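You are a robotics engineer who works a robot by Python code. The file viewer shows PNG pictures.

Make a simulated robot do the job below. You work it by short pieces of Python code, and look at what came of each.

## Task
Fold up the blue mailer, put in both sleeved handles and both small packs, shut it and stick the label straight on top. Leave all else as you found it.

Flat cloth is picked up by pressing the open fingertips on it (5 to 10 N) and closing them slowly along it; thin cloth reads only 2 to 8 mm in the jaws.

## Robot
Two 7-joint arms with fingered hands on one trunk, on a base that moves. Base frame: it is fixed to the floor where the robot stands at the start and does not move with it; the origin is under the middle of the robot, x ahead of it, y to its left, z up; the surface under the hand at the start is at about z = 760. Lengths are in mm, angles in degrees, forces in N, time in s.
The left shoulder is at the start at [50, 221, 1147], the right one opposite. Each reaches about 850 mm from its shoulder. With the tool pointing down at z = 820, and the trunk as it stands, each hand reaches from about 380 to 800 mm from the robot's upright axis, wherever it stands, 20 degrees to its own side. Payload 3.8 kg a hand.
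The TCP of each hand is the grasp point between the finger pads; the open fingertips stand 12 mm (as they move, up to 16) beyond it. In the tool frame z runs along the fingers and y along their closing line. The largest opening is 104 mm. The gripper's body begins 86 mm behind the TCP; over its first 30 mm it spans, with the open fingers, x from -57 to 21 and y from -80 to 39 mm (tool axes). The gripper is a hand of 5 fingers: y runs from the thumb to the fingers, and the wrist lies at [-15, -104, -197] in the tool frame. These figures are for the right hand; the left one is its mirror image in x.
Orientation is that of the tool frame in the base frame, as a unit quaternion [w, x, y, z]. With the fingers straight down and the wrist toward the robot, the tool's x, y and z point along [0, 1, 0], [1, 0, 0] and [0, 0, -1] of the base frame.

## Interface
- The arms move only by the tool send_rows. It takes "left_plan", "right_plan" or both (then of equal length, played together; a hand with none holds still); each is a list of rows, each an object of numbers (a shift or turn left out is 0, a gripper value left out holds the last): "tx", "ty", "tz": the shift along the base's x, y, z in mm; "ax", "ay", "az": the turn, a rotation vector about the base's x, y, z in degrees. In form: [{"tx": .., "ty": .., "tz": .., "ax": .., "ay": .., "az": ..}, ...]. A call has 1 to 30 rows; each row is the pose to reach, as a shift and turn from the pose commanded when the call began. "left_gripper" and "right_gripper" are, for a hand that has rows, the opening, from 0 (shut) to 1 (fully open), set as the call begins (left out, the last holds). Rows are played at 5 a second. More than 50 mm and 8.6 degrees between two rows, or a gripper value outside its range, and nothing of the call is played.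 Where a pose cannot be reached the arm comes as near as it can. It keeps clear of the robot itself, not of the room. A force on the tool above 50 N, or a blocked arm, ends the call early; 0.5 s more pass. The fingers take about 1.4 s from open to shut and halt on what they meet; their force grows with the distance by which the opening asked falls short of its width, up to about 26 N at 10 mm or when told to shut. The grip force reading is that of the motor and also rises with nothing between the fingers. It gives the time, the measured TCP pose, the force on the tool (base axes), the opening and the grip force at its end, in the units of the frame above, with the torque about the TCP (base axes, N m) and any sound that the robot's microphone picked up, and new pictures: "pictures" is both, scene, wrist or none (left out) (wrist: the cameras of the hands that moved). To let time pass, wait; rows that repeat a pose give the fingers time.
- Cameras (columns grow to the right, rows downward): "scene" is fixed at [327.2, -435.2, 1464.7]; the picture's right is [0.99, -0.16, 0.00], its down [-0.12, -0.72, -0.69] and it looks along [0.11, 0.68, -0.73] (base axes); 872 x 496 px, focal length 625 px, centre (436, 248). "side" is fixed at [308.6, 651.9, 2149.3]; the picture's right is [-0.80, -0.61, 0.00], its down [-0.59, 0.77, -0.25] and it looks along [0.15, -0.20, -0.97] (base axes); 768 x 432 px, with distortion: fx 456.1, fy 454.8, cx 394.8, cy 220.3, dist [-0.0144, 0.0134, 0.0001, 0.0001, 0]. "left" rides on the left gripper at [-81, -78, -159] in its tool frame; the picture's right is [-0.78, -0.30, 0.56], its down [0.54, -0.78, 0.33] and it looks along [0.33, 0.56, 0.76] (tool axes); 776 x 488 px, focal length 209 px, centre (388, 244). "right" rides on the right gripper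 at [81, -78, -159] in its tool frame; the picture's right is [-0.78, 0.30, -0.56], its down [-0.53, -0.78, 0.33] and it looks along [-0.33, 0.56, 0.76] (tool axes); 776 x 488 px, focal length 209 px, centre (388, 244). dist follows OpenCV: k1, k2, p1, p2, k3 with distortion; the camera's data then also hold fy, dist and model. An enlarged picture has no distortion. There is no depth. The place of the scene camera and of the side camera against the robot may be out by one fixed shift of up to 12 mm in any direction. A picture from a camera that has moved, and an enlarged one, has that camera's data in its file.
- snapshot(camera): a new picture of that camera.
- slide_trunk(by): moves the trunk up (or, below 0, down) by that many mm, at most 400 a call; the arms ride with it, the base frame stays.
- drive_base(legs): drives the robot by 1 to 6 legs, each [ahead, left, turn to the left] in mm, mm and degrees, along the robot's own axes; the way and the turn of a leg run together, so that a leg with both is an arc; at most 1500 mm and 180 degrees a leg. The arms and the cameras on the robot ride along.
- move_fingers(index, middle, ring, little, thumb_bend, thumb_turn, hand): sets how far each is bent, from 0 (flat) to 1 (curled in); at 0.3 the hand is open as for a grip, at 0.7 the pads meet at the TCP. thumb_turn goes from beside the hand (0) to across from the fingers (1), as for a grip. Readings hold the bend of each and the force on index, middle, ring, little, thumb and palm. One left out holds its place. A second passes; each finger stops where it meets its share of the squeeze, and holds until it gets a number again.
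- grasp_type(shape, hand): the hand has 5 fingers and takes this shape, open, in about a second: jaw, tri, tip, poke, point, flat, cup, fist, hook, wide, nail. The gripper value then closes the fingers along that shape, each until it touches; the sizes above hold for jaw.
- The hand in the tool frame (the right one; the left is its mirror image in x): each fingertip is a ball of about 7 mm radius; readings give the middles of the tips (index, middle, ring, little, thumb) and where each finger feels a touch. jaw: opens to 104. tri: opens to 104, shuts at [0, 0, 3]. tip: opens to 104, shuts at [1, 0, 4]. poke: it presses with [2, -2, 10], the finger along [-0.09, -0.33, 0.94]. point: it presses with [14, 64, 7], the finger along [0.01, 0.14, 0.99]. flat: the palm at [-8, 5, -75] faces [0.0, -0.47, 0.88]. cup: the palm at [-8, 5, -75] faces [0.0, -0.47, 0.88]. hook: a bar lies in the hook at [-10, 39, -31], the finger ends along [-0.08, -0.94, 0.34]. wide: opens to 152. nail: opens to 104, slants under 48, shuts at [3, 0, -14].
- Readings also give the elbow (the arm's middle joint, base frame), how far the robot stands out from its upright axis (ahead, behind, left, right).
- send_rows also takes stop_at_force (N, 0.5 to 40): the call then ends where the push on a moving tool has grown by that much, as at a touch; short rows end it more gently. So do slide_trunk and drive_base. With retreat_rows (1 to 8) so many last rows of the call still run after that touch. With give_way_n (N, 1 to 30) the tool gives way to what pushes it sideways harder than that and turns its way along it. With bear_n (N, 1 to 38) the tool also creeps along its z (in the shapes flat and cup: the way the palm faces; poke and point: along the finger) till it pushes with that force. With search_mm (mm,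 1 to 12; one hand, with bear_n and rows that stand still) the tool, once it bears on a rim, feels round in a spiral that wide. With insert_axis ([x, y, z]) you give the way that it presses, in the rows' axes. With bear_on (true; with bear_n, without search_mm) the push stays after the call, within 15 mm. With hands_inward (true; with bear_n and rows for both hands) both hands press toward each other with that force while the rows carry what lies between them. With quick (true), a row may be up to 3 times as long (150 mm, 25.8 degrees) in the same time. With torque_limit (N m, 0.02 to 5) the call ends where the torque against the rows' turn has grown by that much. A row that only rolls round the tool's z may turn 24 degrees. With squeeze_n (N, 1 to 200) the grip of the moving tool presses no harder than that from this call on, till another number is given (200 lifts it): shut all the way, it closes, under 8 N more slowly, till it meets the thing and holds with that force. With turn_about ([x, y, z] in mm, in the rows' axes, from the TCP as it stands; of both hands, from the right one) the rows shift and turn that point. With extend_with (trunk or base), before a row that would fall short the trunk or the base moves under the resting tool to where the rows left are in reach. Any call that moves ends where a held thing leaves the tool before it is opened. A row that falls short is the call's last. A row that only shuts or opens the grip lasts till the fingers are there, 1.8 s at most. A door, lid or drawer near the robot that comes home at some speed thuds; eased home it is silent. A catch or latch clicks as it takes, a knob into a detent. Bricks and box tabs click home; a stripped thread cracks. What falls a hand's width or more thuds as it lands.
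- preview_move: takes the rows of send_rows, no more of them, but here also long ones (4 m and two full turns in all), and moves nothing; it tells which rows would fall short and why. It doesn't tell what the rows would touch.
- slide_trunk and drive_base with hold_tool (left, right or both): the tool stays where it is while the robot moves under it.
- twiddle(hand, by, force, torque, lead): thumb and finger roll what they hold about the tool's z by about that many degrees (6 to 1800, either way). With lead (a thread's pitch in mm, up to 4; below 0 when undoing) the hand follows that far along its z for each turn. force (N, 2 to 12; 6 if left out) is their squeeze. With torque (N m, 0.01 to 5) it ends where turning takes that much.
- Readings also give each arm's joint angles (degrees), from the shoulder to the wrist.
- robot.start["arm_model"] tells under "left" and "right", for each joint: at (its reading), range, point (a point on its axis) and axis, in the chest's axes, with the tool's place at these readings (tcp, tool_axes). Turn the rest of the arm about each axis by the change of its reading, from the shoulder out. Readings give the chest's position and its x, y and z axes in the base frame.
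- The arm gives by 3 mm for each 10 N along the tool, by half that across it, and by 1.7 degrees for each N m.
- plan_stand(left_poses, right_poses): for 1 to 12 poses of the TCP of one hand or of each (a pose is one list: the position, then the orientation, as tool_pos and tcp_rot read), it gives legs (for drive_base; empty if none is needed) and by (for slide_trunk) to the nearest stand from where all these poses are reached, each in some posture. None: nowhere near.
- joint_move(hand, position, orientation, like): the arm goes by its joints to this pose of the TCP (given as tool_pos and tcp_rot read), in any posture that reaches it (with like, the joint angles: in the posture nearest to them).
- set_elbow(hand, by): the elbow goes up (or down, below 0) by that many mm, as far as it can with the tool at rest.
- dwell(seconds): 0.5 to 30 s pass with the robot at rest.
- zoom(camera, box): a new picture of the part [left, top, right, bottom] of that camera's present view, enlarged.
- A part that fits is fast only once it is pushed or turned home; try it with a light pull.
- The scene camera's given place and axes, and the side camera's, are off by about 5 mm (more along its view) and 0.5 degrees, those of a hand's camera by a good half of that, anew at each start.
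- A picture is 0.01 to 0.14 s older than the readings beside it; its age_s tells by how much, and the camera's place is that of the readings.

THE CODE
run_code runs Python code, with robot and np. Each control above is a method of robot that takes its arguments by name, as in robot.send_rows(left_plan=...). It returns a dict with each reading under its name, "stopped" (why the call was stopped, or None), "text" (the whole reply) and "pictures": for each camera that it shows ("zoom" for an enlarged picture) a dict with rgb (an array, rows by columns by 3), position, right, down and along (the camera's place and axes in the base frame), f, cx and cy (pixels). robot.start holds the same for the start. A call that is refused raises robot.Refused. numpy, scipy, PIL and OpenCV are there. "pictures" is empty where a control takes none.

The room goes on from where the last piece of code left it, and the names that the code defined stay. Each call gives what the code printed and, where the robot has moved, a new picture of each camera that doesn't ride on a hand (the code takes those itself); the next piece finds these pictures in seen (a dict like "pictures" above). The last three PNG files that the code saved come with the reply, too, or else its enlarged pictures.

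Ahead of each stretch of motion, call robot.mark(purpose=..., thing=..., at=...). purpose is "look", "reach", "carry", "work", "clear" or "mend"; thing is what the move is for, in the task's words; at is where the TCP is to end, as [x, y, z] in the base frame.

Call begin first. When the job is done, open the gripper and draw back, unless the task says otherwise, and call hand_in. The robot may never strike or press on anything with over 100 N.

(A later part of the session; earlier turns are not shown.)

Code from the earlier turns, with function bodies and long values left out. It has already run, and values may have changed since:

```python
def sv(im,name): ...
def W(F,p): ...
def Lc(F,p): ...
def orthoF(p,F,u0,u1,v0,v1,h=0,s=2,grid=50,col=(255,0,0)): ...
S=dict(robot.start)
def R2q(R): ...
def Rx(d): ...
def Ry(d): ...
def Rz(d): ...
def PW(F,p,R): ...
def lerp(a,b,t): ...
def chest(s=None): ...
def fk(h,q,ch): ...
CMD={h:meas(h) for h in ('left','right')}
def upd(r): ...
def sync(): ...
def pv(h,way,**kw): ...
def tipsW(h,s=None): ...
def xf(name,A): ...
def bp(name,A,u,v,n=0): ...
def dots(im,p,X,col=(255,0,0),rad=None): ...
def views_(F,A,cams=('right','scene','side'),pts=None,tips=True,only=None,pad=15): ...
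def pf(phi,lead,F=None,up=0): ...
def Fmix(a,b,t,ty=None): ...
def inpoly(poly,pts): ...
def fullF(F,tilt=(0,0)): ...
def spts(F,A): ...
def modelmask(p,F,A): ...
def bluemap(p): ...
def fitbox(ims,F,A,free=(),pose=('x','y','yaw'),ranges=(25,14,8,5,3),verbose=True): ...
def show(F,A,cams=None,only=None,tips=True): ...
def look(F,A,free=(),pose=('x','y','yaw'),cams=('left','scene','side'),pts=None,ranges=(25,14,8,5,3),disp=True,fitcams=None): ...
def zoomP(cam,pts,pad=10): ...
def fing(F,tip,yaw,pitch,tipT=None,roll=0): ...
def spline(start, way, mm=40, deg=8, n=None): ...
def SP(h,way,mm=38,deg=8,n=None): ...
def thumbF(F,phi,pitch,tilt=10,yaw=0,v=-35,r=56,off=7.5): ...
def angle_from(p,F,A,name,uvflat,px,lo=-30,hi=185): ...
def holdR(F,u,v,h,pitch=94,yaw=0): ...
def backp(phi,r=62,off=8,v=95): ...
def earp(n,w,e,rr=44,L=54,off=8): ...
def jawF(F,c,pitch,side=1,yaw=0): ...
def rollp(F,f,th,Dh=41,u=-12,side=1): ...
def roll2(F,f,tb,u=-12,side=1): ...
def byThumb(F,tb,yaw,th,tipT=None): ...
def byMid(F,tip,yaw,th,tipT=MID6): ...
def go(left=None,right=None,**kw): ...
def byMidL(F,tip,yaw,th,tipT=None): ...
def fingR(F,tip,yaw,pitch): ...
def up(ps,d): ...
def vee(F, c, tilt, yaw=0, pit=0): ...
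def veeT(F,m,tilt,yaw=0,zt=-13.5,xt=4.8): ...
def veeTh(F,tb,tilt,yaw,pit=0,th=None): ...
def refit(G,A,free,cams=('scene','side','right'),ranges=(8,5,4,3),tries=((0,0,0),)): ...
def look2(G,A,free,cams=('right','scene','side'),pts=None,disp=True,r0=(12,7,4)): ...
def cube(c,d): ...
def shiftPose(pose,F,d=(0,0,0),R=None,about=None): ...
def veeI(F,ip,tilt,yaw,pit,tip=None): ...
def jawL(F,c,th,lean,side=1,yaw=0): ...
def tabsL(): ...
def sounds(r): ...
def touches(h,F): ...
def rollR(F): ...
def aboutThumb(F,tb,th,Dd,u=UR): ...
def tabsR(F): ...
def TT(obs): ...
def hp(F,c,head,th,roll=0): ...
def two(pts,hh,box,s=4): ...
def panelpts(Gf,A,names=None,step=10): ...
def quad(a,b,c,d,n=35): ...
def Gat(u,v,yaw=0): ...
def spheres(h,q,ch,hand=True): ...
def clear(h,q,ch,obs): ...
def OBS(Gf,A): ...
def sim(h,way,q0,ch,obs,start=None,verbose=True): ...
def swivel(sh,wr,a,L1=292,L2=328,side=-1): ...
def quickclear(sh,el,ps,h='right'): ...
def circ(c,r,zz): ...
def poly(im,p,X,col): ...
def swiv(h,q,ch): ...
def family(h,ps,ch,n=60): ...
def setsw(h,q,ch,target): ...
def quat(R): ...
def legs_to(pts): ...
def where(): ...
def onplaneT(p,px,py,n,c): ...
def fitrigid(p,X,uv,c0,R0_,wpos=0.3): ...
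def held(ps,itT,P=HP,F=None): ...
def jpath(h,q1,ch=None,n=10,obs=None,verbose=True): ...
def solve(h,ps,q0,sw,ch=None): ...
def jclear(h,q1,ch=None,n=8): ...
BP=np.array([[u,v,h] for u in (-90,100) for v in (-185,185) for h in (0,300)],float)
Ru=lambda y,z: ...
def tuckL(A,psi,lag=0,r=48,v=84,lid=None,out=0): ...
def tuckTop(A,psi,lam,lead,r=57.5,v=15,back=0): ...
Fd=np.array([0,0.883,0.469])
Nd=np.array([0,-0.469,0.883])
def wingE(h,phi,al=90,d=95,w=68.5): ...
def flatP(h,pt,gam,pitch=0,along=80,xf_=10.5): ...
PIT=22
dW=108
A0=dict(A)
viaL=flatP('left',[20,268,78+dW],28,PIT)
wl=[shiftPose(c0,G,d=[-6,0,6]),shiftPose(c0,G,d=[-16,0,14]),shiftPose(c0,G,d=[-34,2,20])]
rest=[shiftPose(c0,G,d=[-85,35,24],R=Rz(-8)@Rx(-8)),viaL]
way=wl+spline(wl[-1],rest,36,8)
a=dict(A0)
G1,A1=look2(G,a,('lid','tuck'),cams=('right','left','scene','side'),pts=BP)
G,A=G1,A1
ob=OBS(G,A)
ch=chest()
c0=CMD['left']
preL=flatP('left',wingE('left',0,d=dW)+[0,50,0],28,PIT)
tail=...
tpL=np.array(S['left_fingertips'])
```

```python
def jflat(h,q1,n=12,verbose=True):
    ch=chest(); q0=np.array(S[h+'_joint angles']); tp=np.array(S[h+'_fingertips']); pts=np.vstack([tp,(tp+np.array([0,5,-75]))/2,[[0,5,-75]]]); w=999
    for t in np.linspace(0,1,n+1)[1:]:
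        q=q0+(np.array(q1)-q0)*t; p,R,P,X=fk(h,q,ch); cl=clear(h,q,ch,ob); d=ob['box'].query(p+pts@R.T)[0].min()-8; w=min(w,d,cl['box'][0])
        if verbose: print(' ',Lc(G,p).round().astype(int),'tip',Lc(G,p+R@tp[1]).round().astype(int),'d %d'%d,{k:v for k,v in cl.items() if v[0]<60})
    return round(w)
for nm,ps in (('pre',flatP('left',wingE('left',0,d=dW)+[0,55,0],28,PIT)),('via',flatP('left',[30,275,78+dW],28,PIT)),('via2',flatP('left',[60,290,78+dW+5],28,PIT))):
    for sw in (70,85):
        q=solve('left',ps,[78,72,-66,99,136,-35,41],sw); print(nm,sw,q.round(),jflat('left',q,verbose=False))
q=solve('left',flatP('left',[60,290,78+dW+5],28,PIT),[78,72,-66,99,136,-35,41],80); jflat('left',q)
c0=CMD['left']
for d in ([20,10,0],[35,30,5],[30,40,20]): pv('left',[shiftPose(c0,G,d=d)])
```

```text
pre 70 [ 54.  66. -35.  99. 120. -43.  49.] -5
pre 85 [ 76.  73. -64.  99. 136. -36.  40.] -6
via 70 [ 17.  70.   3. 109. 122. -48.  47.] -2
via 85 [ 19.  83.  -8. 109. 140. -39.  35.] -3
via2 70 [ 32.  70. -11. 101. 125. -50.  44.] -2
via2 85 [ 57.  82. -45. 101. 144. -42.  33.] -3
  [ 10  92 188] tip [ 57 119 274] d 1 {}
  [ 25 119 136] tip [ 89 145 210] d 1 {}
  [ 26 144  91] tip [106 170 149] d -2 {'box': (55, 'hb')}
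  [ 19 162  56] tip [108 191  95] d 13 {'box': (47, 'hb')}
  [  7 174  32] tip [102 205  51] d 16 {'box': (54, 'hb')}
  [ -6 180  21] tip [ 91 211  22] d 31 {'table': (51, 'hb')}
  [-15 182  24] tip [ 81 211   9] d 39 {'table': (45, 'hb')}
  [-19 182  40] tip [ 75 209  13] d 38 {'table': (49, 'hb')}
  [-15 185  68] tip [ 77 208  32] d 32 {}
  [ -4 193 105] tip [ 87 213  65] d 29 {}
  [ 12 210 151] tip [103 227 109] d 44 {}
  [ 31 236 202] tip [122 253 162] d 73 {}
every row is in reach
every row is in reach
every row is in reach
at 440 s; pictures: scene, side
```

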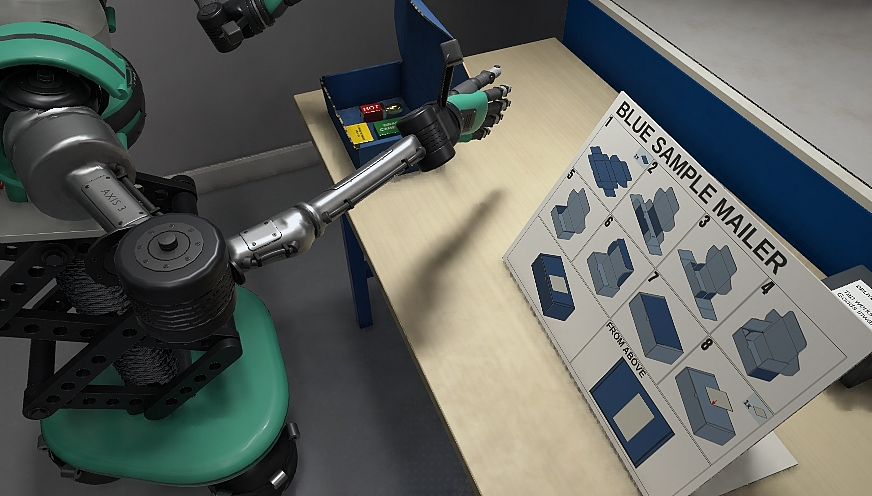

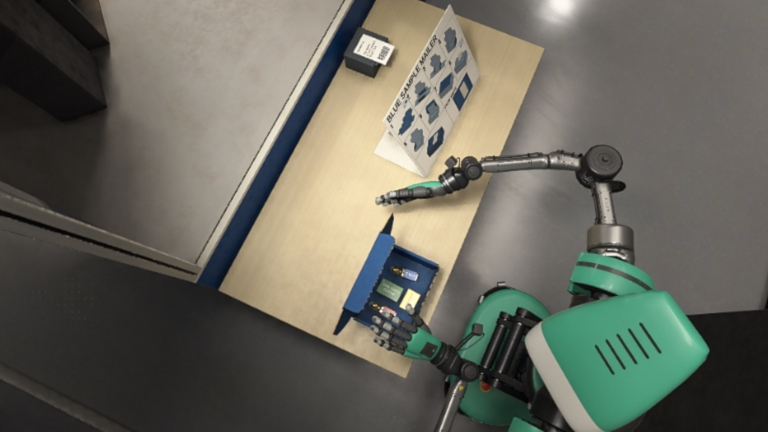

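```python
ptsL=np.vstack([tpL,(tpL+np.array([0,5,-75]))/2,[[0,5,-75]]])
preL=flatP('left',wingE('left',0,d=dW)+[0,50,0],28,PIT)
for nm,w in [('a',[(W(G,[22,110,268]),c0[1]),(W(G,[65,205,275]),lerp(c0,preL,0.15)[1]),(W(G,[72,228,230]),lerp(c0,preL,0.62)[1]),preL]),
             ('b',[(W(G,[25,105,270]),c0[1]),(W(G,[75,190,280]),lerp(c0,preL,0.25)[1]),(W(G,[70,215,235]),lerp(c0,preL,0.68)[1]),preL])]:
    print(nm); o=sim('left',w+tail,S['left_joint angles'],ch,ob); sp=SP('left',w)
    print(len(sp),'tips',round(min(ob['box'].query(ps[0]+ptsL@ps[1].T)[0].min() for ps in sp))); pv('left',sp+tail)
```

```text
a
[ 84  66 -83 140 -32 -71 113] err 0/2 elb [-261  504  248] {}
[ 82  83 -71 133 -16 -41 126] err 0/0 elb [-337  540  281] {}
[ 87  85 -72 114  89 -16  63] err 0/0 elb [-347  543  288] {}
[ 72  72 -59  99 132 -36  43] err 0/0 elb [-293  520  247] {'box': (39, 'hb')}
[ 71  67 -57 103 119 -33  55] err 0/0 elb [-275  508  232] {'box': (-6, 'hb')}
[ 75  74 -65 124  59 -23 124] err 0/0 elb [-302  525  255] {'box': (9, 'hb')}
[ 58  56 -48 133  23 -54 150] err 0/0 elb [-263  480  178] {'box': (46, 'hb')}
15 tips 46
every row is in reach
b
[ 80  64 -79 140 -32 -70 111] err 0/0 elb [-257  499  238] {'box': (66, 'hb')}
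[ 81  80 -66 130   1 -37 119] err 0/0 elb [-324  536  277] {}
[ 85  83 -70 113  99 -20  58] err 0/0 elb [-338  540  286] {}
[ 70  71 -57  99 131 -37  44] err 0/0 elb [-293  520  243] {'box': (39, 'hb')}
[ 69  66 -55 103 118 -33  56] err 0/0 elb [-276  508  229] {'box': (-6, 'hb')}
[ 73  74 -63 124  59 -24 123] err 0/0 elb [-302  525  252] {'box': (9, 'hb')}
[ 56  56 -47 133  23 -54 149] err 0/0 elb [-264  478  173] {'box': (46, 'hb')}
15 tips 46
every row is in reach
at 440 s; pictures: scene, side
```

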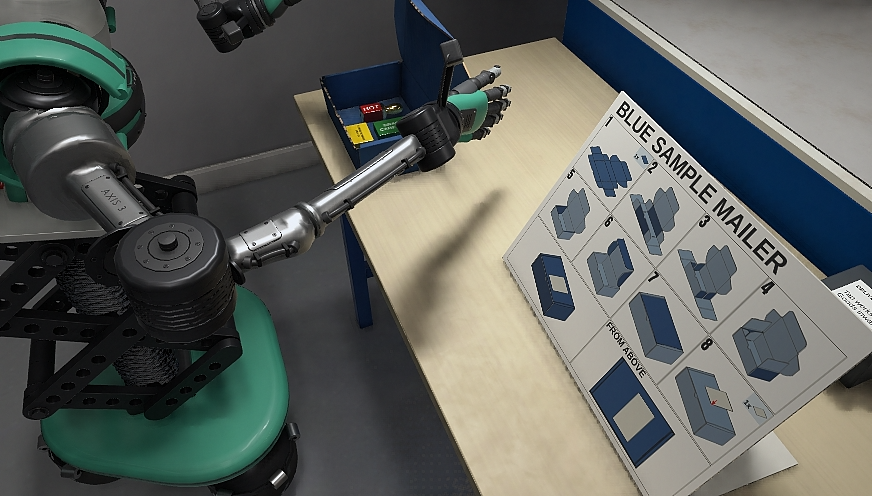

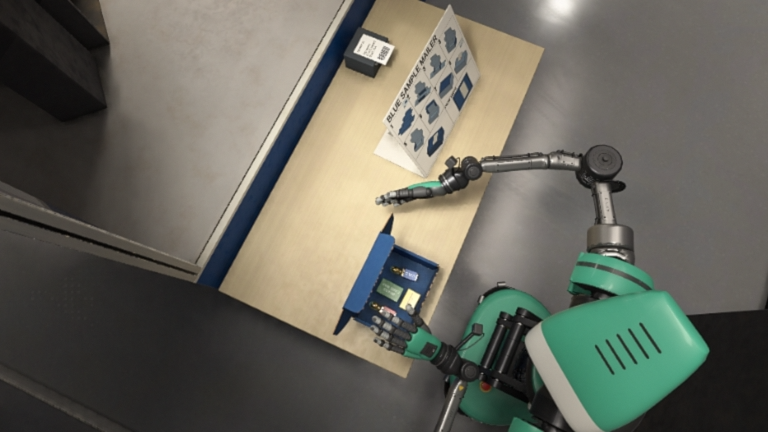

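```python
A0=dict(A); A['wingL']=0; A['wingR']=0
preL=flatP('left',wingE('left',0,d=dW)+[0,18,0],30,PIT); preR=flatP('right',wingE('right',0,d=dW)+[0,-18,0],30,PIT)
p50=flatP('left',wingE('left',0,d=dW)+[0,50,0],28,PIT)
wl=SP('left',[(W(G,[22,110,268]),c0[1]),(W(G,[65,205,275]),lerp(c0,p50,0.15)[1]),(W(G,[72,228,230]),lerp(c0,p50,0.62)[1]),p50,preL])
wr=SP('right',[preR],n=len(wl))
robot.mark(purpose='reach',thing='blue mailer lid wings',at=preL[0].tolist())
r=go(left=wl,right=wr,F=G); where()
print(Lc(G,tipsW('left')).round()); print(Lc(G,tipsW('right')).round()); print(wingE('left',0,d=dW).round(),wingE('right',0,d=dW).round())
G1,A1=look2(G,A,('lid','tuck','wingL','wingR'),cams=('right','left','side','scene'),pts=BP)
```

```text
t 444.0 stopped: None
  left p [ 63.3 139.2 195. ] err 3.3 0.3 F [ 0.   0.6 -0.6] w 0.2 ff [0.1, 0.0, 0.0, 0.0, 0.0, 0.0] q [90, 70, -80, 101, 139, -31, 40]
  right p [  64.6 -141.8  196.3] err 0.4 0.3 F [ 0.2 -0.  -0.1] w 0.0 ff [0.0, 0.0, 0.0, 0.0, 0.1, 0.0] q [87, 67, -76, 101, 133, -30, 45]
  * left joints allow a turn about the tool's z of : [130.0, -120.0]
  * right joints allow a turn about the tool's z of : [120.0, -130.0]
base T [-506.2   40.9] -2.8 elbows [([-274, 518, 269], 88), ([-312, -448, 262], 86)]
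[[160. 161. 178.]
 [161. 161. 153.]
 [146. 168. 136.]
 [119. 184. 124.]
 [132. 177. 222.]]
[[ 161. -164.  180.]
 [ 164. -163.  154.]
 [ 148. -171.  137.]
 [ 121. -187.  126.]
 [ 134. -181.  224.]]
[ 96. 177. 185.] [  96. -177.  185.]
fit T [28.6 29.1  0. ] yaw -2.5 {'lid': -5.5, 'tuck': 54.8, 'wingL': -2.7, 'wingR': -3.5} n 924 med 0.77 inl 0.55
at 444 s; pictures: scene, side, a.png, b.png, c.png
```

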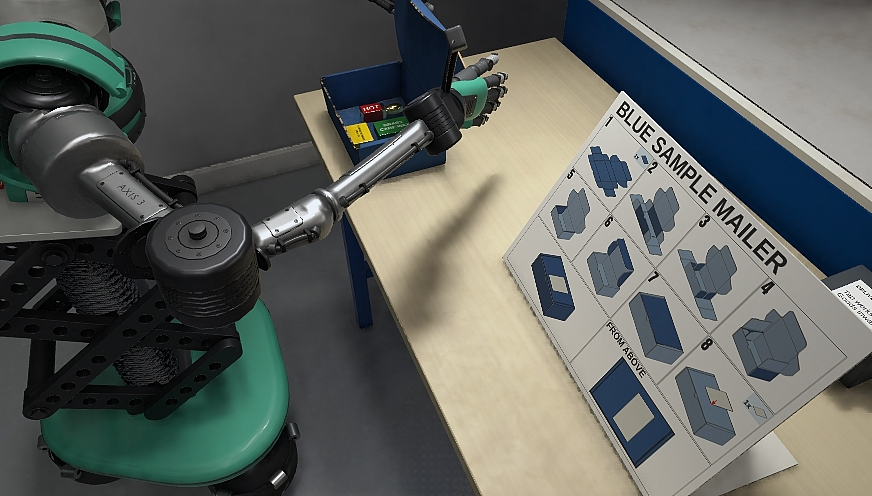

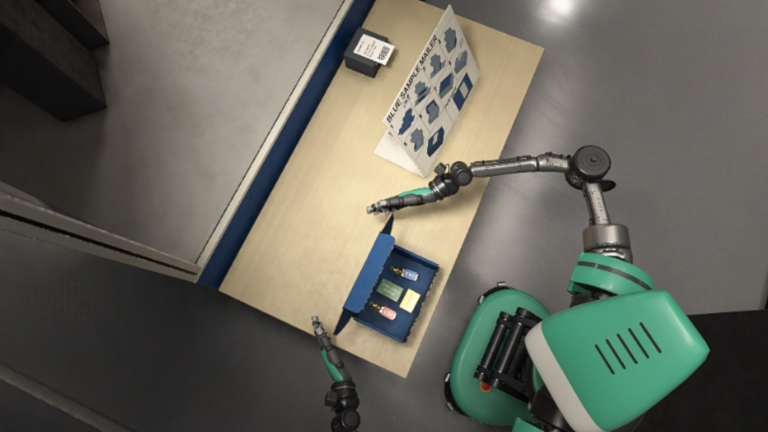

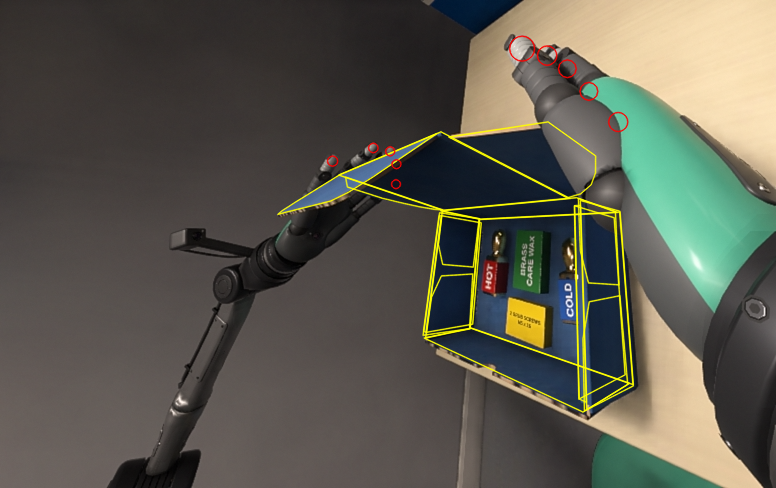

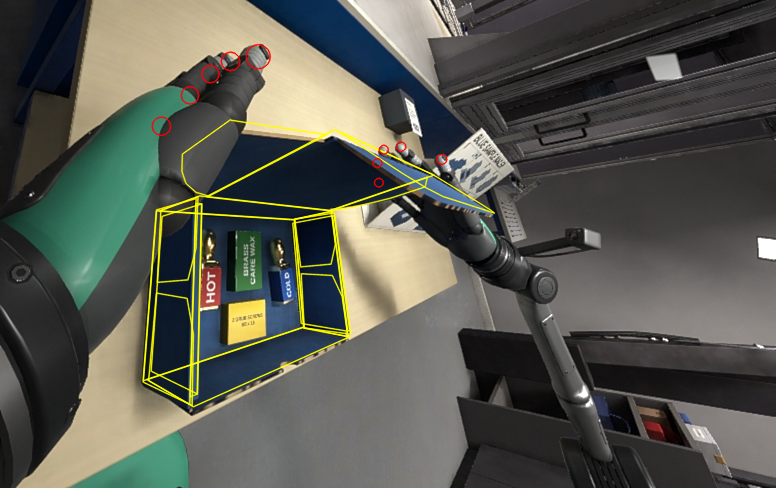

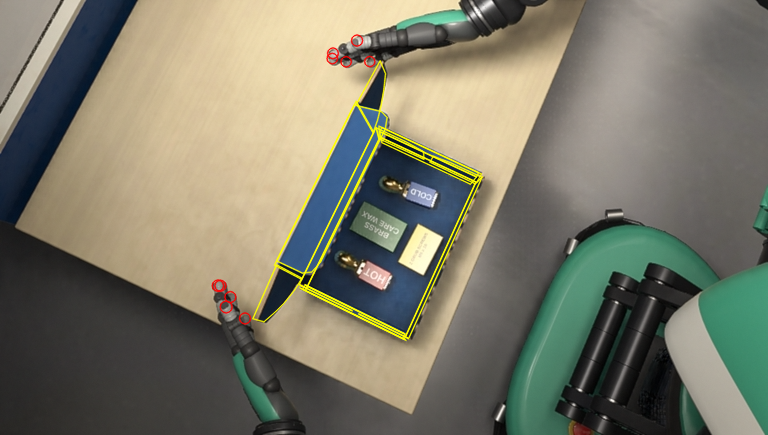

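```python
G,A=G1,A1
def flatP(h,pt,gam,pitch=0,along=80,xf_=10.5,noff=2):
    s=1 if h=='right' else -1
    f=np.array([1.,0,0]); n=np.array([0,s,0.]); x=np.cross(f,n)
    R=Rz(s*gam)@Ry(pitch)@np.column_stack([x,f,n])@np.column_stack([[1,0,0],Fd,Nd]).T
    loc=np.array([-s*xf_,5,-75])+Fd*(115-along)+Nd*noff
    return PW(G,np.array(pt,float)-R@loc,R)
def wingE(h,phi,al=90,d=95,w=68.5):
    a=dict(A); nm='wingR' if h=='right' else 'wingL'; a[nm]=phi; a['lid']=180-A['back']-al; s=-1 if h=='right' else 1
    return bp(nm,a,154+d,s*(108.5+w),-1.5)
def wp(h,phi,al,gam,**k): return flatP(h,wingE(h,phi,al,d=dW),gam,PIT,**k)
robot.mark(purpose='work',thing='blue mailer lid wings',at=wp('right',92,90,-8)[0].tolist())
W1={h:SP(h,[wp(h,-3,97,30),wp(h,14,93,28),wp(h,32,92,22)],n=9) for h in ('left','right')}
print([Lc(G,p[0]).round().tolist() for p in W1['right']])
r=go(left=W1['left'],right=W1['right'],stop_at_force=25,F=G); touches('left',G); touches('right',G)
a=dict(A); a.update(lid=3,wingL=28,wingR=28)
G1,A1=look2(G,a,('lid','wingL','wingR','tuck'),cams=('right','left','side','scene'),pts=BP)
```

```text
[[67.0, -130.0, 196.0], [67.0, -121.0, 196.0], [64.0, -119.0, 196.0], [55.0, -118.0, 197.0], [45.0, -117.0, 198.0], [37.0, -116.0, 198.0], [32.0, -114.0, 199.0], [27.0, -110.0, 199.0], [24.0, -106.0, 199.0]]
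t 447.3 stopped: None
  left p [ 24.3 107.6 197.1] err 2.7 0.2 F [ 0.3  6.7 -1.1] w 0.2 ff [0.0, 0.2, 1.3, 4.3, 0.0, 0.0] q [101, 77, -94, 119, 110, -15, 74]
  right p [  27.2 -110.   199.6] err 5.4 0.4 F [ 0.5 -6.  -1.6] w 0.0 ff [0.0, 0.0, 0.0, 5.8, 0.1, 0.1] q [99, 73, -92, 119, 94, -15, 90]
  * left_touch : [None, None, [30.9, 48.6, -57.9], [50.6, 55.7, -53.4], None]
  * right_touch : [None, None, None, [-53.0, 51.4, -54.1], None]
  * left joints allow a turn about the tool's z of : [0.0, -150.0]
  * right joints allow a turn about the tool's z of : [150.0, -10.0]
left touch [None, None, [54.6, 175.2, 162.7], [54.7, 174.5, 141.3], None]
right touch [None, None, None, [52.4, -177.5, 143.1], None]
fit T [ 6.7 31.9  0. ] yaw -2.8 {'lid': -0.2, 'wingL': 9.7, 'wingR': 11.4, 'tuck': 51.8} n 876 med 1.2 inl 0.5
at 447 s; pictures: scene, side, a.png, b.png, c.png
```

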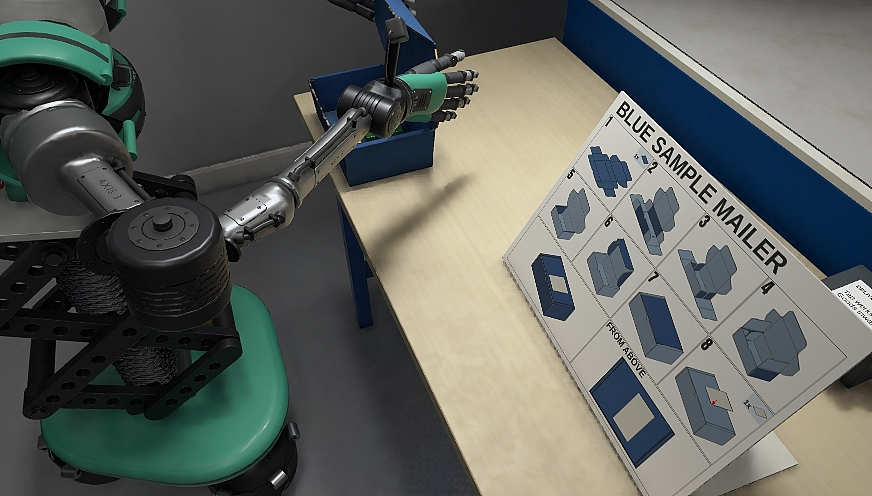

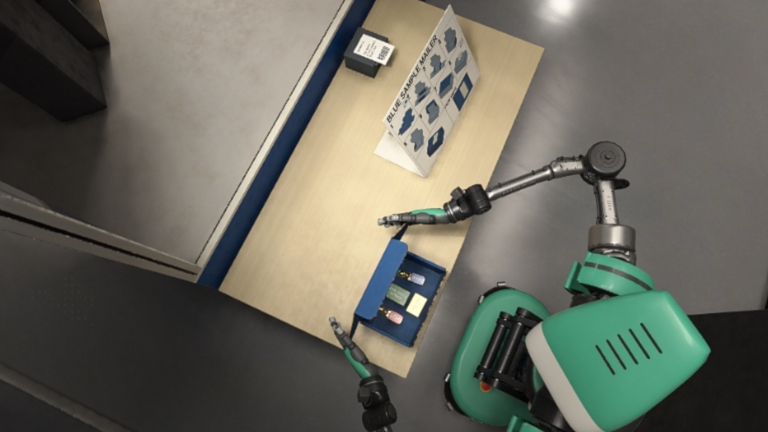

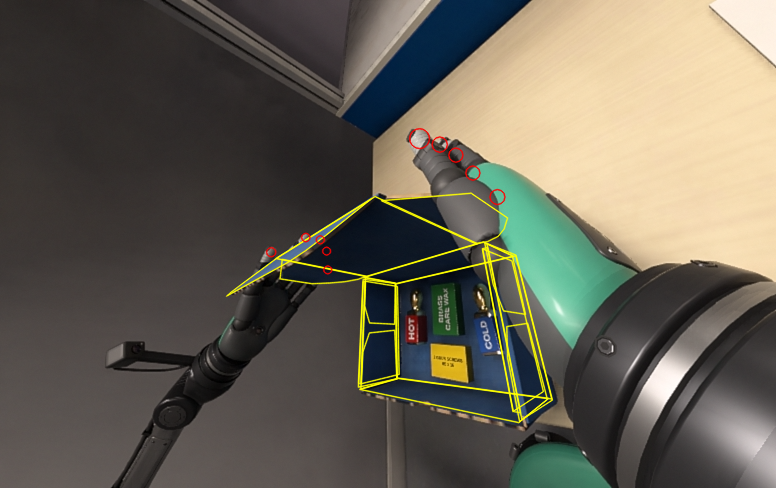

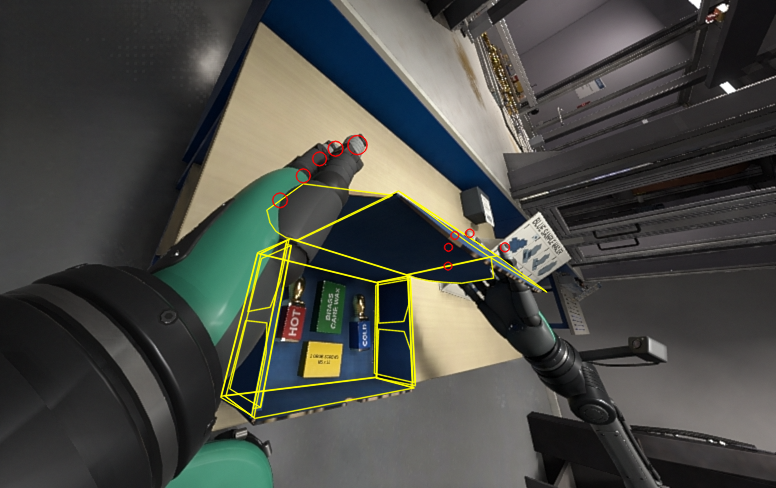

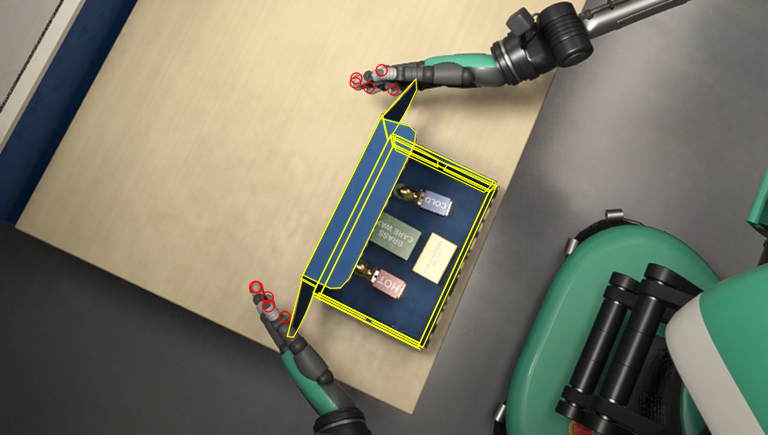

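```python
G,A=G1,A1
for h in ('left','right'): print(h,Lc(G,CMD[h][0]).round(),[Lc(G,wp(h,*a_[:3],along=a_[3],noff=-3)[0]).round().tolist() for a_ in ((11,93,22,67),(28,93,22,84),(48,93,17,95))])
W2={h:SP(h,[wp(h,28,93,22,along=84,noff=-3),wp(h,50,93,17,along=95,noff=-3)],n=8) for h in ('left','right')}
r=go(left=W2['left'],right=W2['right'],stop_at_force=20,F=G); touches('left',G); touches('right',G)
a=dict(A); a.update(wingL=48,wingR=48)
G1,A1=look2(G,a,('lid','wingL','wingR'),cams=('right','left','side','scene'),pts=BP)
```

```text
left [ 45. 104. 199.] [[36.0, 114.0, 203.0], [32.0, 102.0, 198.0], [28.0, 83.0, 195.0]]
right [  47. -107.  199.] [[36.0, -114.0, 203.0], [32.0, -102.0, 198.0], [28.0, -83.0, 195.0]]
t 449.5 stopped: None
  left p [ 26.7  83.6 194.3] err 2.5 0.3 F [-0.8  3.6 -0.5] w 0.2 ff [0.0, 0.0, 0.0, 3.1, 0.0, 0.0] q [101, 78, -95, 127, 61, -15, 125]
  right p [ 26.3 -80.7 195. ] err 0.7 0.4 F [-0.4 -1.9 -0.1] w 0.0 ff [0.1, 0.0, 0.0, 1.9, 0.0, 0.0] q [93, 72, -87, 128, 47, -20, 138]
  * left_touch : [None, None, None, [49.7, 45.2, -54.7], None]
  * right_touch : [None, None, None, [-51.0, 38.4, -55.7], None]
  * left joints allow a turn about the tool's z of : [0.0, -140.0]
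  * right joints allow a turn about the tool's z of : [140.0, -360.0]
left touch [None, None, None, [41.5, 151.6, 142.7], None]
right touch [None, None, None, [34.4, -148.7, 145.2], None]
fit T [ 5.8 30.9  0. ] yaw -3.1 {'lid': -0.9, 'wingL': 41.1, 'wingR': 52.6} n 726 med 0.77 inl 0.51
at 450 s; pictures: scene, side, a.png, b.png, c.png
```

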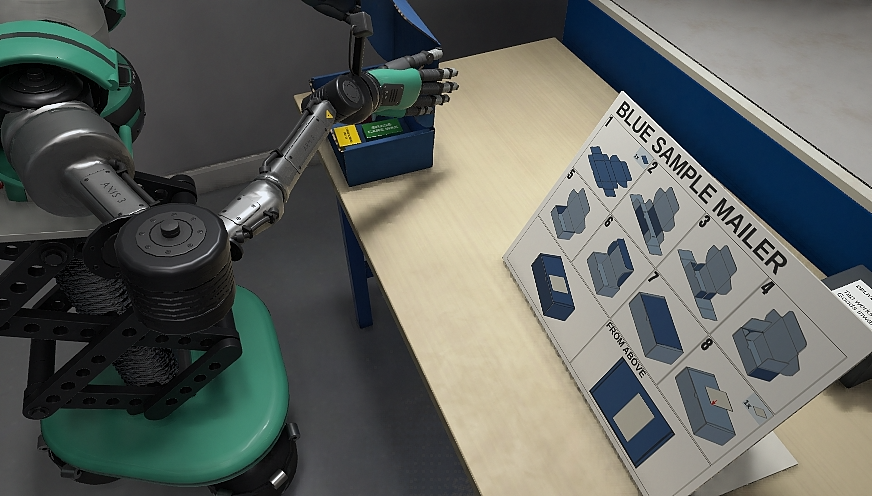

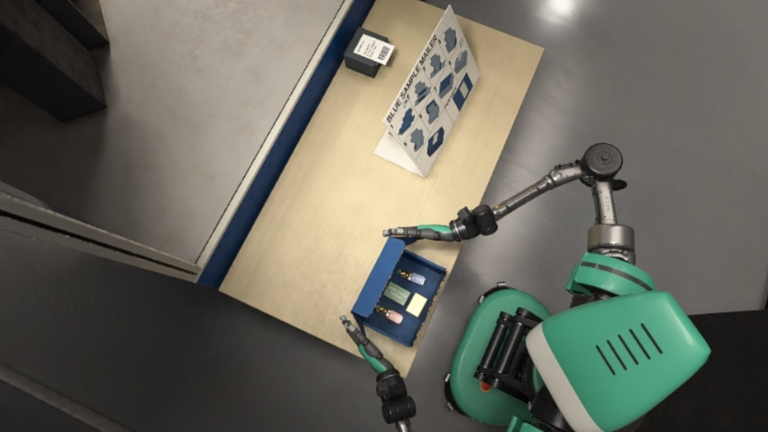

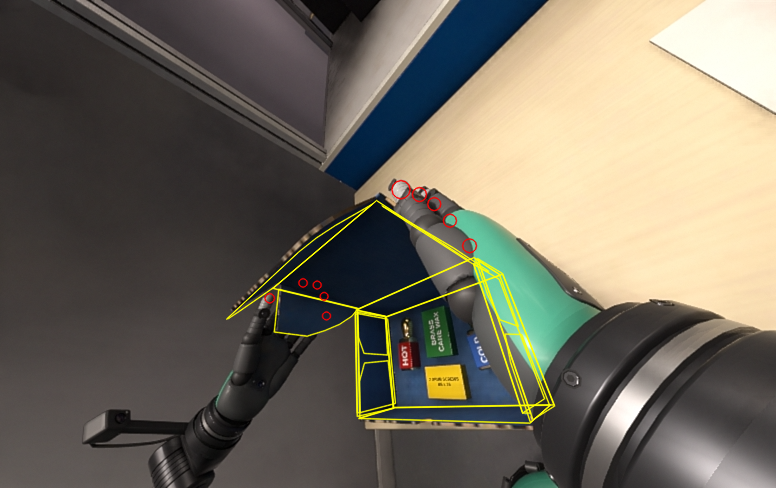

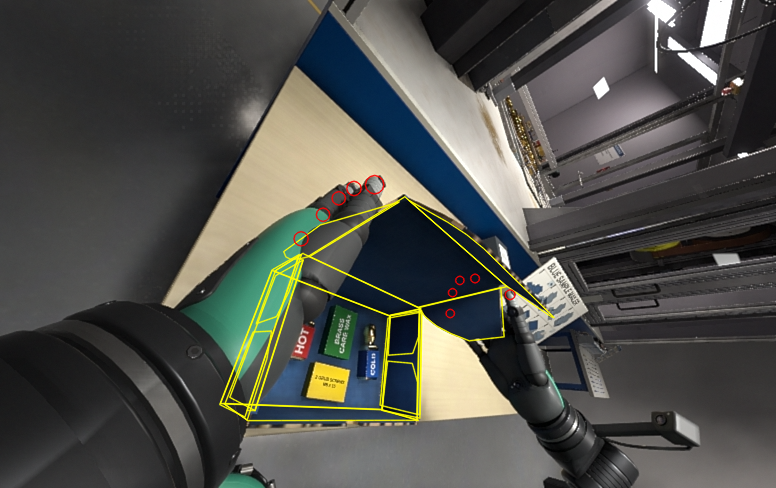

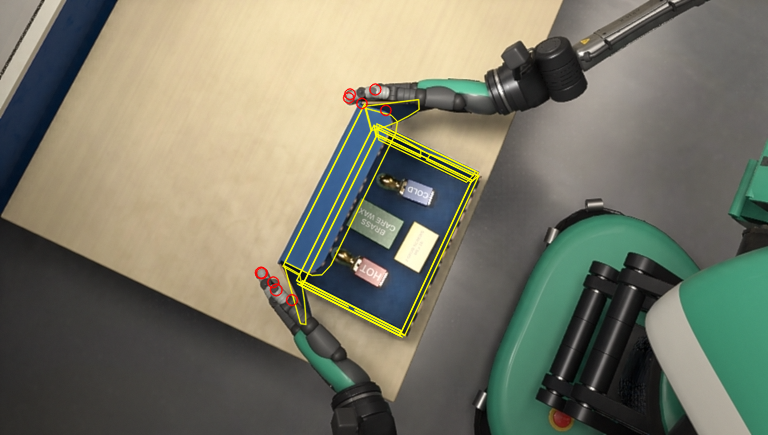

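```python
G,A=G1,A1
def outw(ps,h,d): return shiftPose(ps,G,d=[0,d if h=='left' else -d,0])
W3={h:SP(h,[wp(h,70,93.5,8,along=96,noff=-2),outw(wp(h,92,93.5,-4,along=96,noff=-2),h,3)],n=8) for h in ('left','right')}
for h in W3: pv(h,W3[h]); print(Lc(G,W3[h][-1][0]+np.array(S[h+'_fingertips'])@W3[h][-1][1].T).round())
r=go(left=W3['left'],right=W3['right'],stop_at_force=12,F=G); touches('left',G); touches('right',G); where()
a=dict(A); a.update(wingL=90,wingR=90)
G1,A1=look2(G,a,('lid','wingL','wingR'),cams=('right','left','side','scene'),pts=BP)
```

```text
every row is in reach
[[106. 113. 179.]
 [107. 114. 154.]
 [ 91. 112. 137.]
 [ 59. 110. 126.]
 [ 74. 111. 223.]]
every row is in reach
[[ 106. -113.  180.]
 [ 109. -114.  154.]
 [  91. -112.  137.]
 [  59. -107.  126.]
 [  73. -112.  224.]]
t 452.0 stopped: None
  left p [ 37.6  43.3 196. ] err 2.2 0.6 F [-0.8  6.9 -0.1] w 0.2 ff [0.0, 0.0, 4.8, 1.5, 0.1, 0.0] q [85, 64, -79, 136, 17, -52, 170]
  right p [ 39.8 -44.  195.2] err 3.3 0.9 F [ 0.7 -7.2 -0.9] w 0.0 ff [0.0, 0.1, 4.6, 2.4, 0.0, 0.0] q [77, 56, -72, 135, 14, -60, 168]
  * left_touch : [None, None, [31.5, 80.1, -27.8], [54.3, 72.7, -31.5], None]
  * right_touch : [None, None, [-32.3, 92.7, -21.7], [-53.3, 72.0, -29.1], None]
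  * left joints allow a turn about the tool's z of : [60.0, -90.0]
  * right joints allow a turn about the tool's z of : [80.0, -70.0]
left touch [None, None, [74.4, 108.8, 145.6], [58.2, 107.6, 127.6], None]
right touch [None, None, [88.9, -111.5, 139.1], [61.2, -106.2, 127.7], None]
base T [-506.2   40.9] -2.8 elbows [([-252, 500, 247], 84), ([-274, -421, 218], 77)]
fit T [ 5.7 30.   0. ] yaw -3.3 {'lid': -1.4, 'wingL': 99.7, 'wingR': 108.9} n 528 med 1.19 inl 0.51
at 452 s; pictures: scene, side, a.png, b.png, c.png
```

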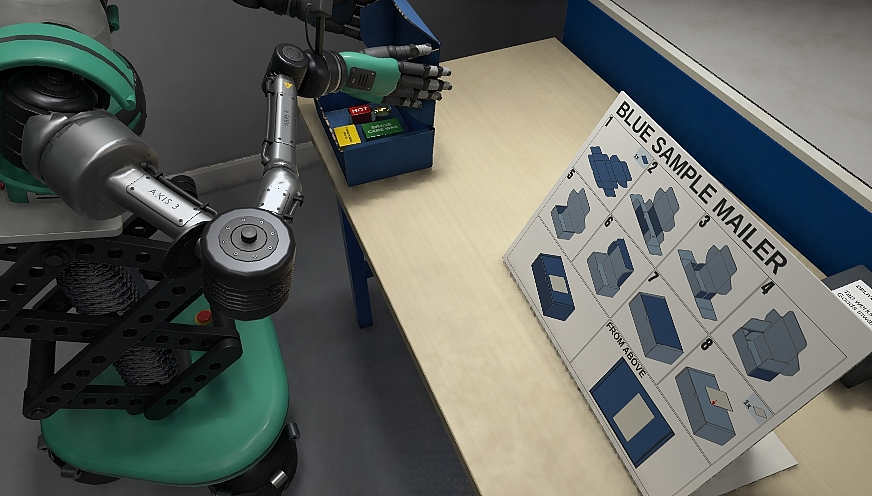

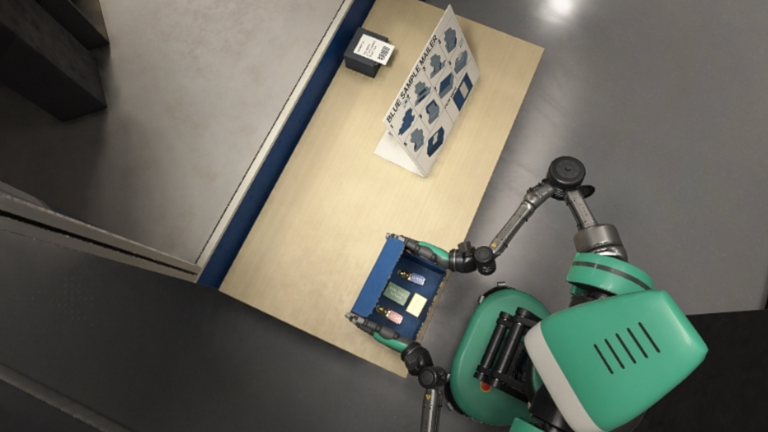

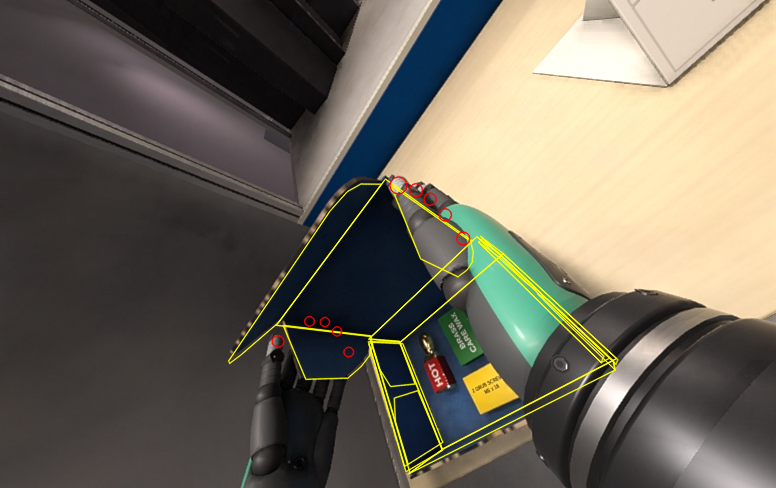

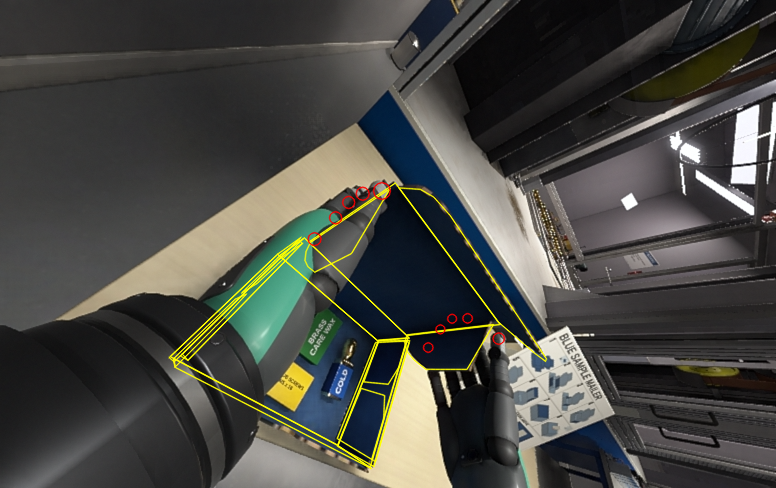

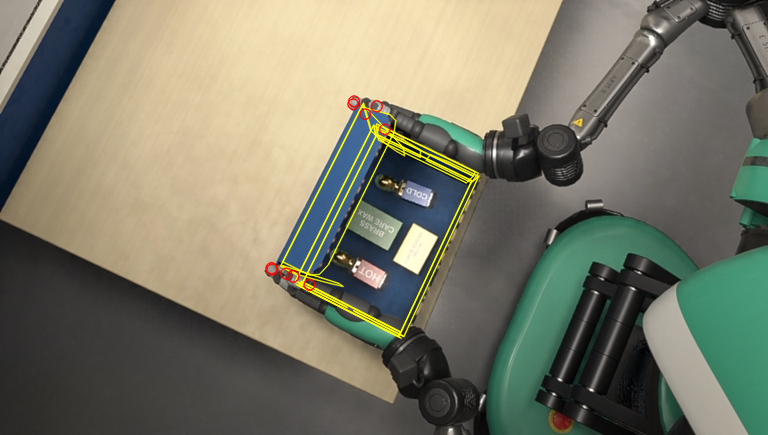

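```python
G,A=G1,A1
z=zoomP('side',W(G,np.array([[u,v,h] for u in (-90,120) for v in (-150,150) for h in (100,280)],float)),4)
sv(orthoF(z,G,-120,130,-170,170,h=245,s=2.6,grid=20),'a.png')
z=zoomP('scene',W(G,np.array([[u,v,h] for u in (-120,120) for v in (-150,150) for h in (0,280)],float)),4); sv(z['rgb'],'b.png')
hg=bp('lid',A,154,0); al0=180-A['back']-A['lid']; print(hg,al0)
def lower(h,c0,al,dpitch,slip=0,dg=0,inw=0,push=0):
    tip=Lc(G,c0[0]+c0[1]@np.array([-32 if h=='right' else 32,88,-24])); rel=tip-hg; rel[1]=0; d=np.linalg.norm(rel); a0=np.degrees(np.arctan2(rel[2],-rel[0]))
    a=np.radians(a0-(al0-al)); new=hg+(d-slip)*np.array([-np.cos(a),0,np.sin(a)]); s=1 if h=='right' else -1
    dd=new-tip; dd[1]=s*inw; dd[0]+=push
    return shiftPose(c0,G,d=dd,R=Rz(s*dg)@Ry(-dpitch),about=tip)
C0={h:CMD[h] for h in ('left','right')}
for dp,dg in ((0,0),(0,10),(10,10),(20,10),(20,0)):
    print('pitch',dp,'toe',dg)
    for h in ('left','right'):
        w=[lower(h,C0[h],al0-(al0-45)*t,dp*t,10*t,dg*t*t) for t in np.linspace(0,1,7)[1:]]; pv(h,w)
```

```text
[80.15553412  0.         78.41373954] 94.15299251353056
pitch 0 toe 0
every row is in reach
every row is in reach
pitch 0 toe 10
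every row is in reach
every row is in reach
pitch 10 toe 10
every row is in reach
every row is in reach
pitch 20 toe 10
every row is in reach
every row is in reach
pitch 20 toe 0
every row is in reach
every row is in reach
at 452 s; pictures: scene, side, a.png, b.png
```

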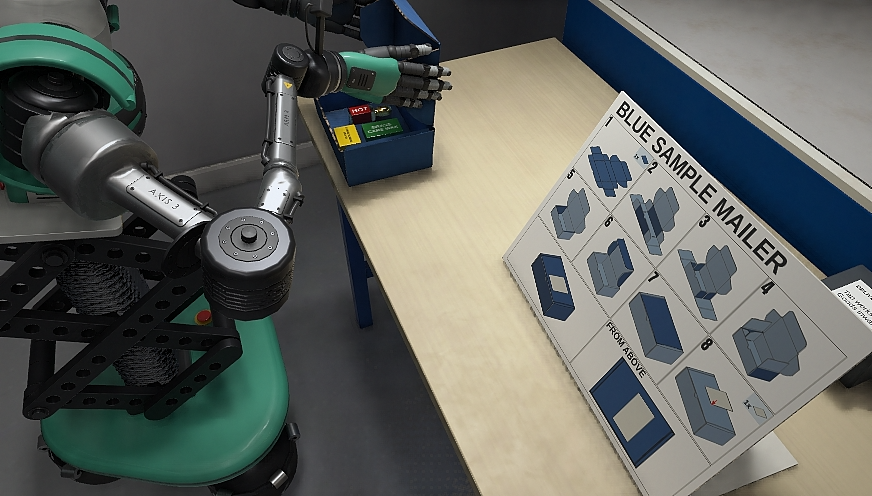

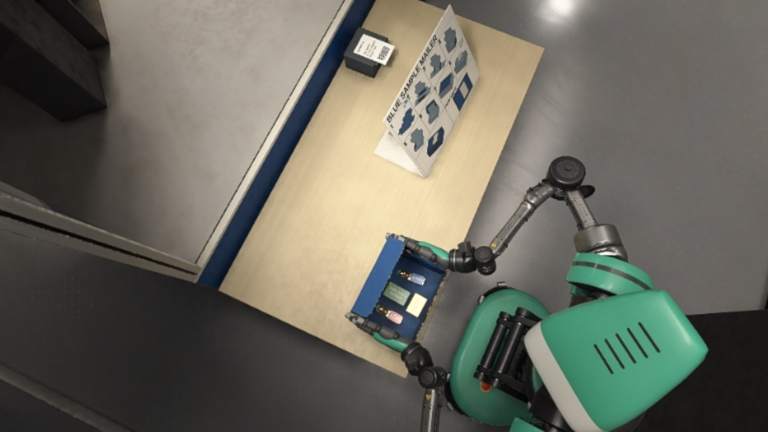

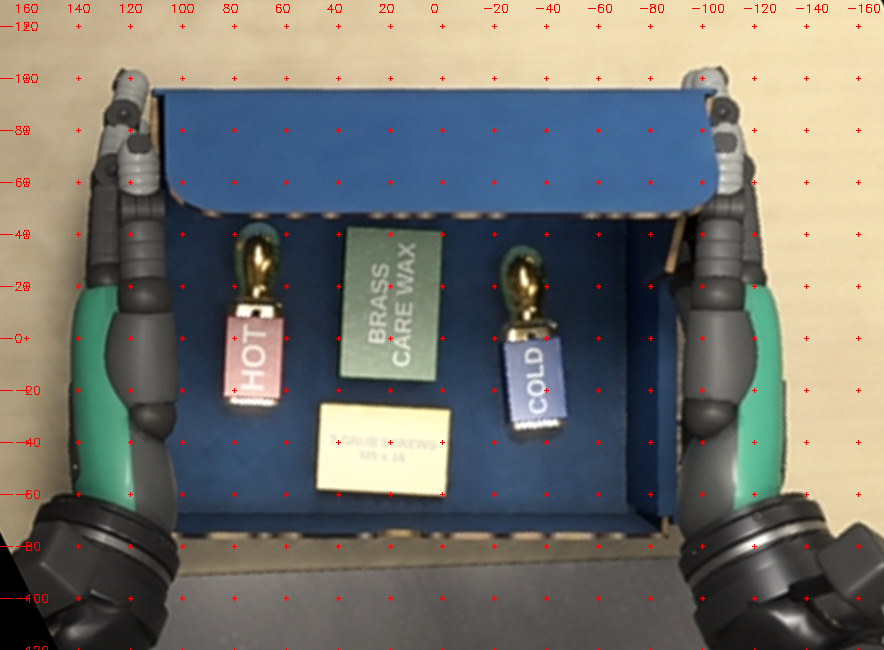

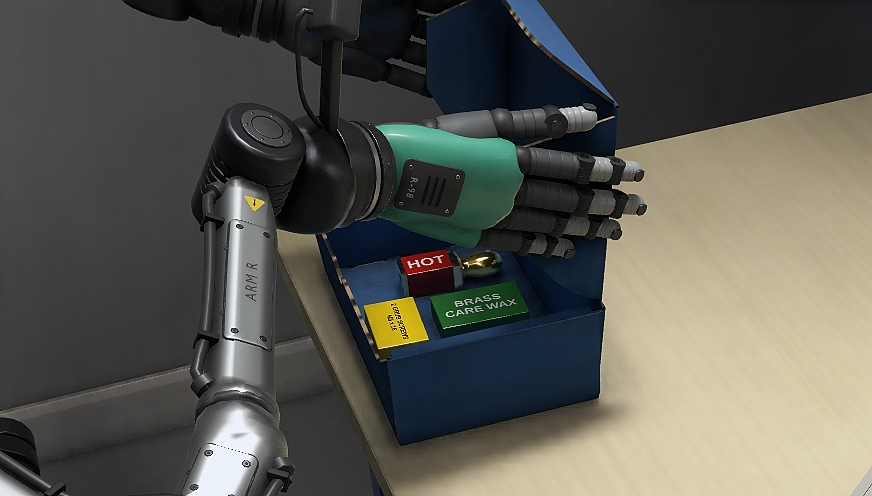

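```python
robot.mark(purpose='work',thing='blue mailer lid',at=lower('right',C0['right'],45,22,10,11,2)[0].tolist())
W4={}
for h in ('left','right'):
    W4[h]=[lower(h,C0[h],al0,0,0.5,1,2)]+[lower(h,C0[h],al0-(al0-64)*t,19*t,1+6*t**0.7,1+2.5*t,2.2) for t in np.linspace(0,1,9)[1:]]
    pv(h,W4[h])
r=go(left=W4['left'],right=W4['right'],stop_at_force=20,F=G); touches('left',G); touches('right',G); where()
a=dict(A); a.update(lid=180-A['back']-66,wingL=98,wingR=104)
G1,A1=look2(G,a,('lid','wingL','wingR','tuck'),cams=('right','left','scene','side'),pts=BP)
```

```text
every row is in reach
every row is in reach
t 454.9 stopped: None
  left p [ -8.9  47.4 166.5] err 4.0 1.5 F [0.9 8.5 4.5] w 0.2 ff [3.2, 0.0, 5.0, 1.1, 0.0, 0.0] q [31, 61, -47, 139, -29, -40, 172]
  right p [-10.3 -45.1 166.6] err 3.7 1.8 F [-1.  -9.4  4.5] w 0.0 ff [0.0, 0.1, 7.8, 1.0, 0.0, 0.0] q [41, 57, -58, 139, -30, -48, 171]
  * left_touch : [[-11.9, 80.3, -29.5], None, [31.7, 95.2, -21.7], [56.0, 73.8, -32.4], None]
  * right_touch : [None, None, [-29.7, 95.0, -19.6], [-56.5, 72.3, -31.0], None]
  * left joints allow a turn about the tool's z of : [30.0, -170.0]
  * right joints allow a turn about the tool's z of : [120.0, -30.0]
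left touch [[47.0, 112.6, 175.6], None, [62.1, 112.7, 131.3], [37.2, 111.3, 108.0], None]
right touch [None, None, [61.7, -108.5, 133.8], [35.3, -107.2, 108.0], None]
base T [-506.2   40.9] -2.8 elbows [([-336, 496, 151], 66), ([-348, -420, 140], 64)]
fit T [ 3.7 33.1  0. ] yaw -3.7 {'lid': 24.8, 'wingL': 107.9, 'wingR': 109.5, 'tuck': 57.0} n 480 med 1.2 inl 0.51
at 455 s; pictures: scene, side, a.png, b.png, c.png
```

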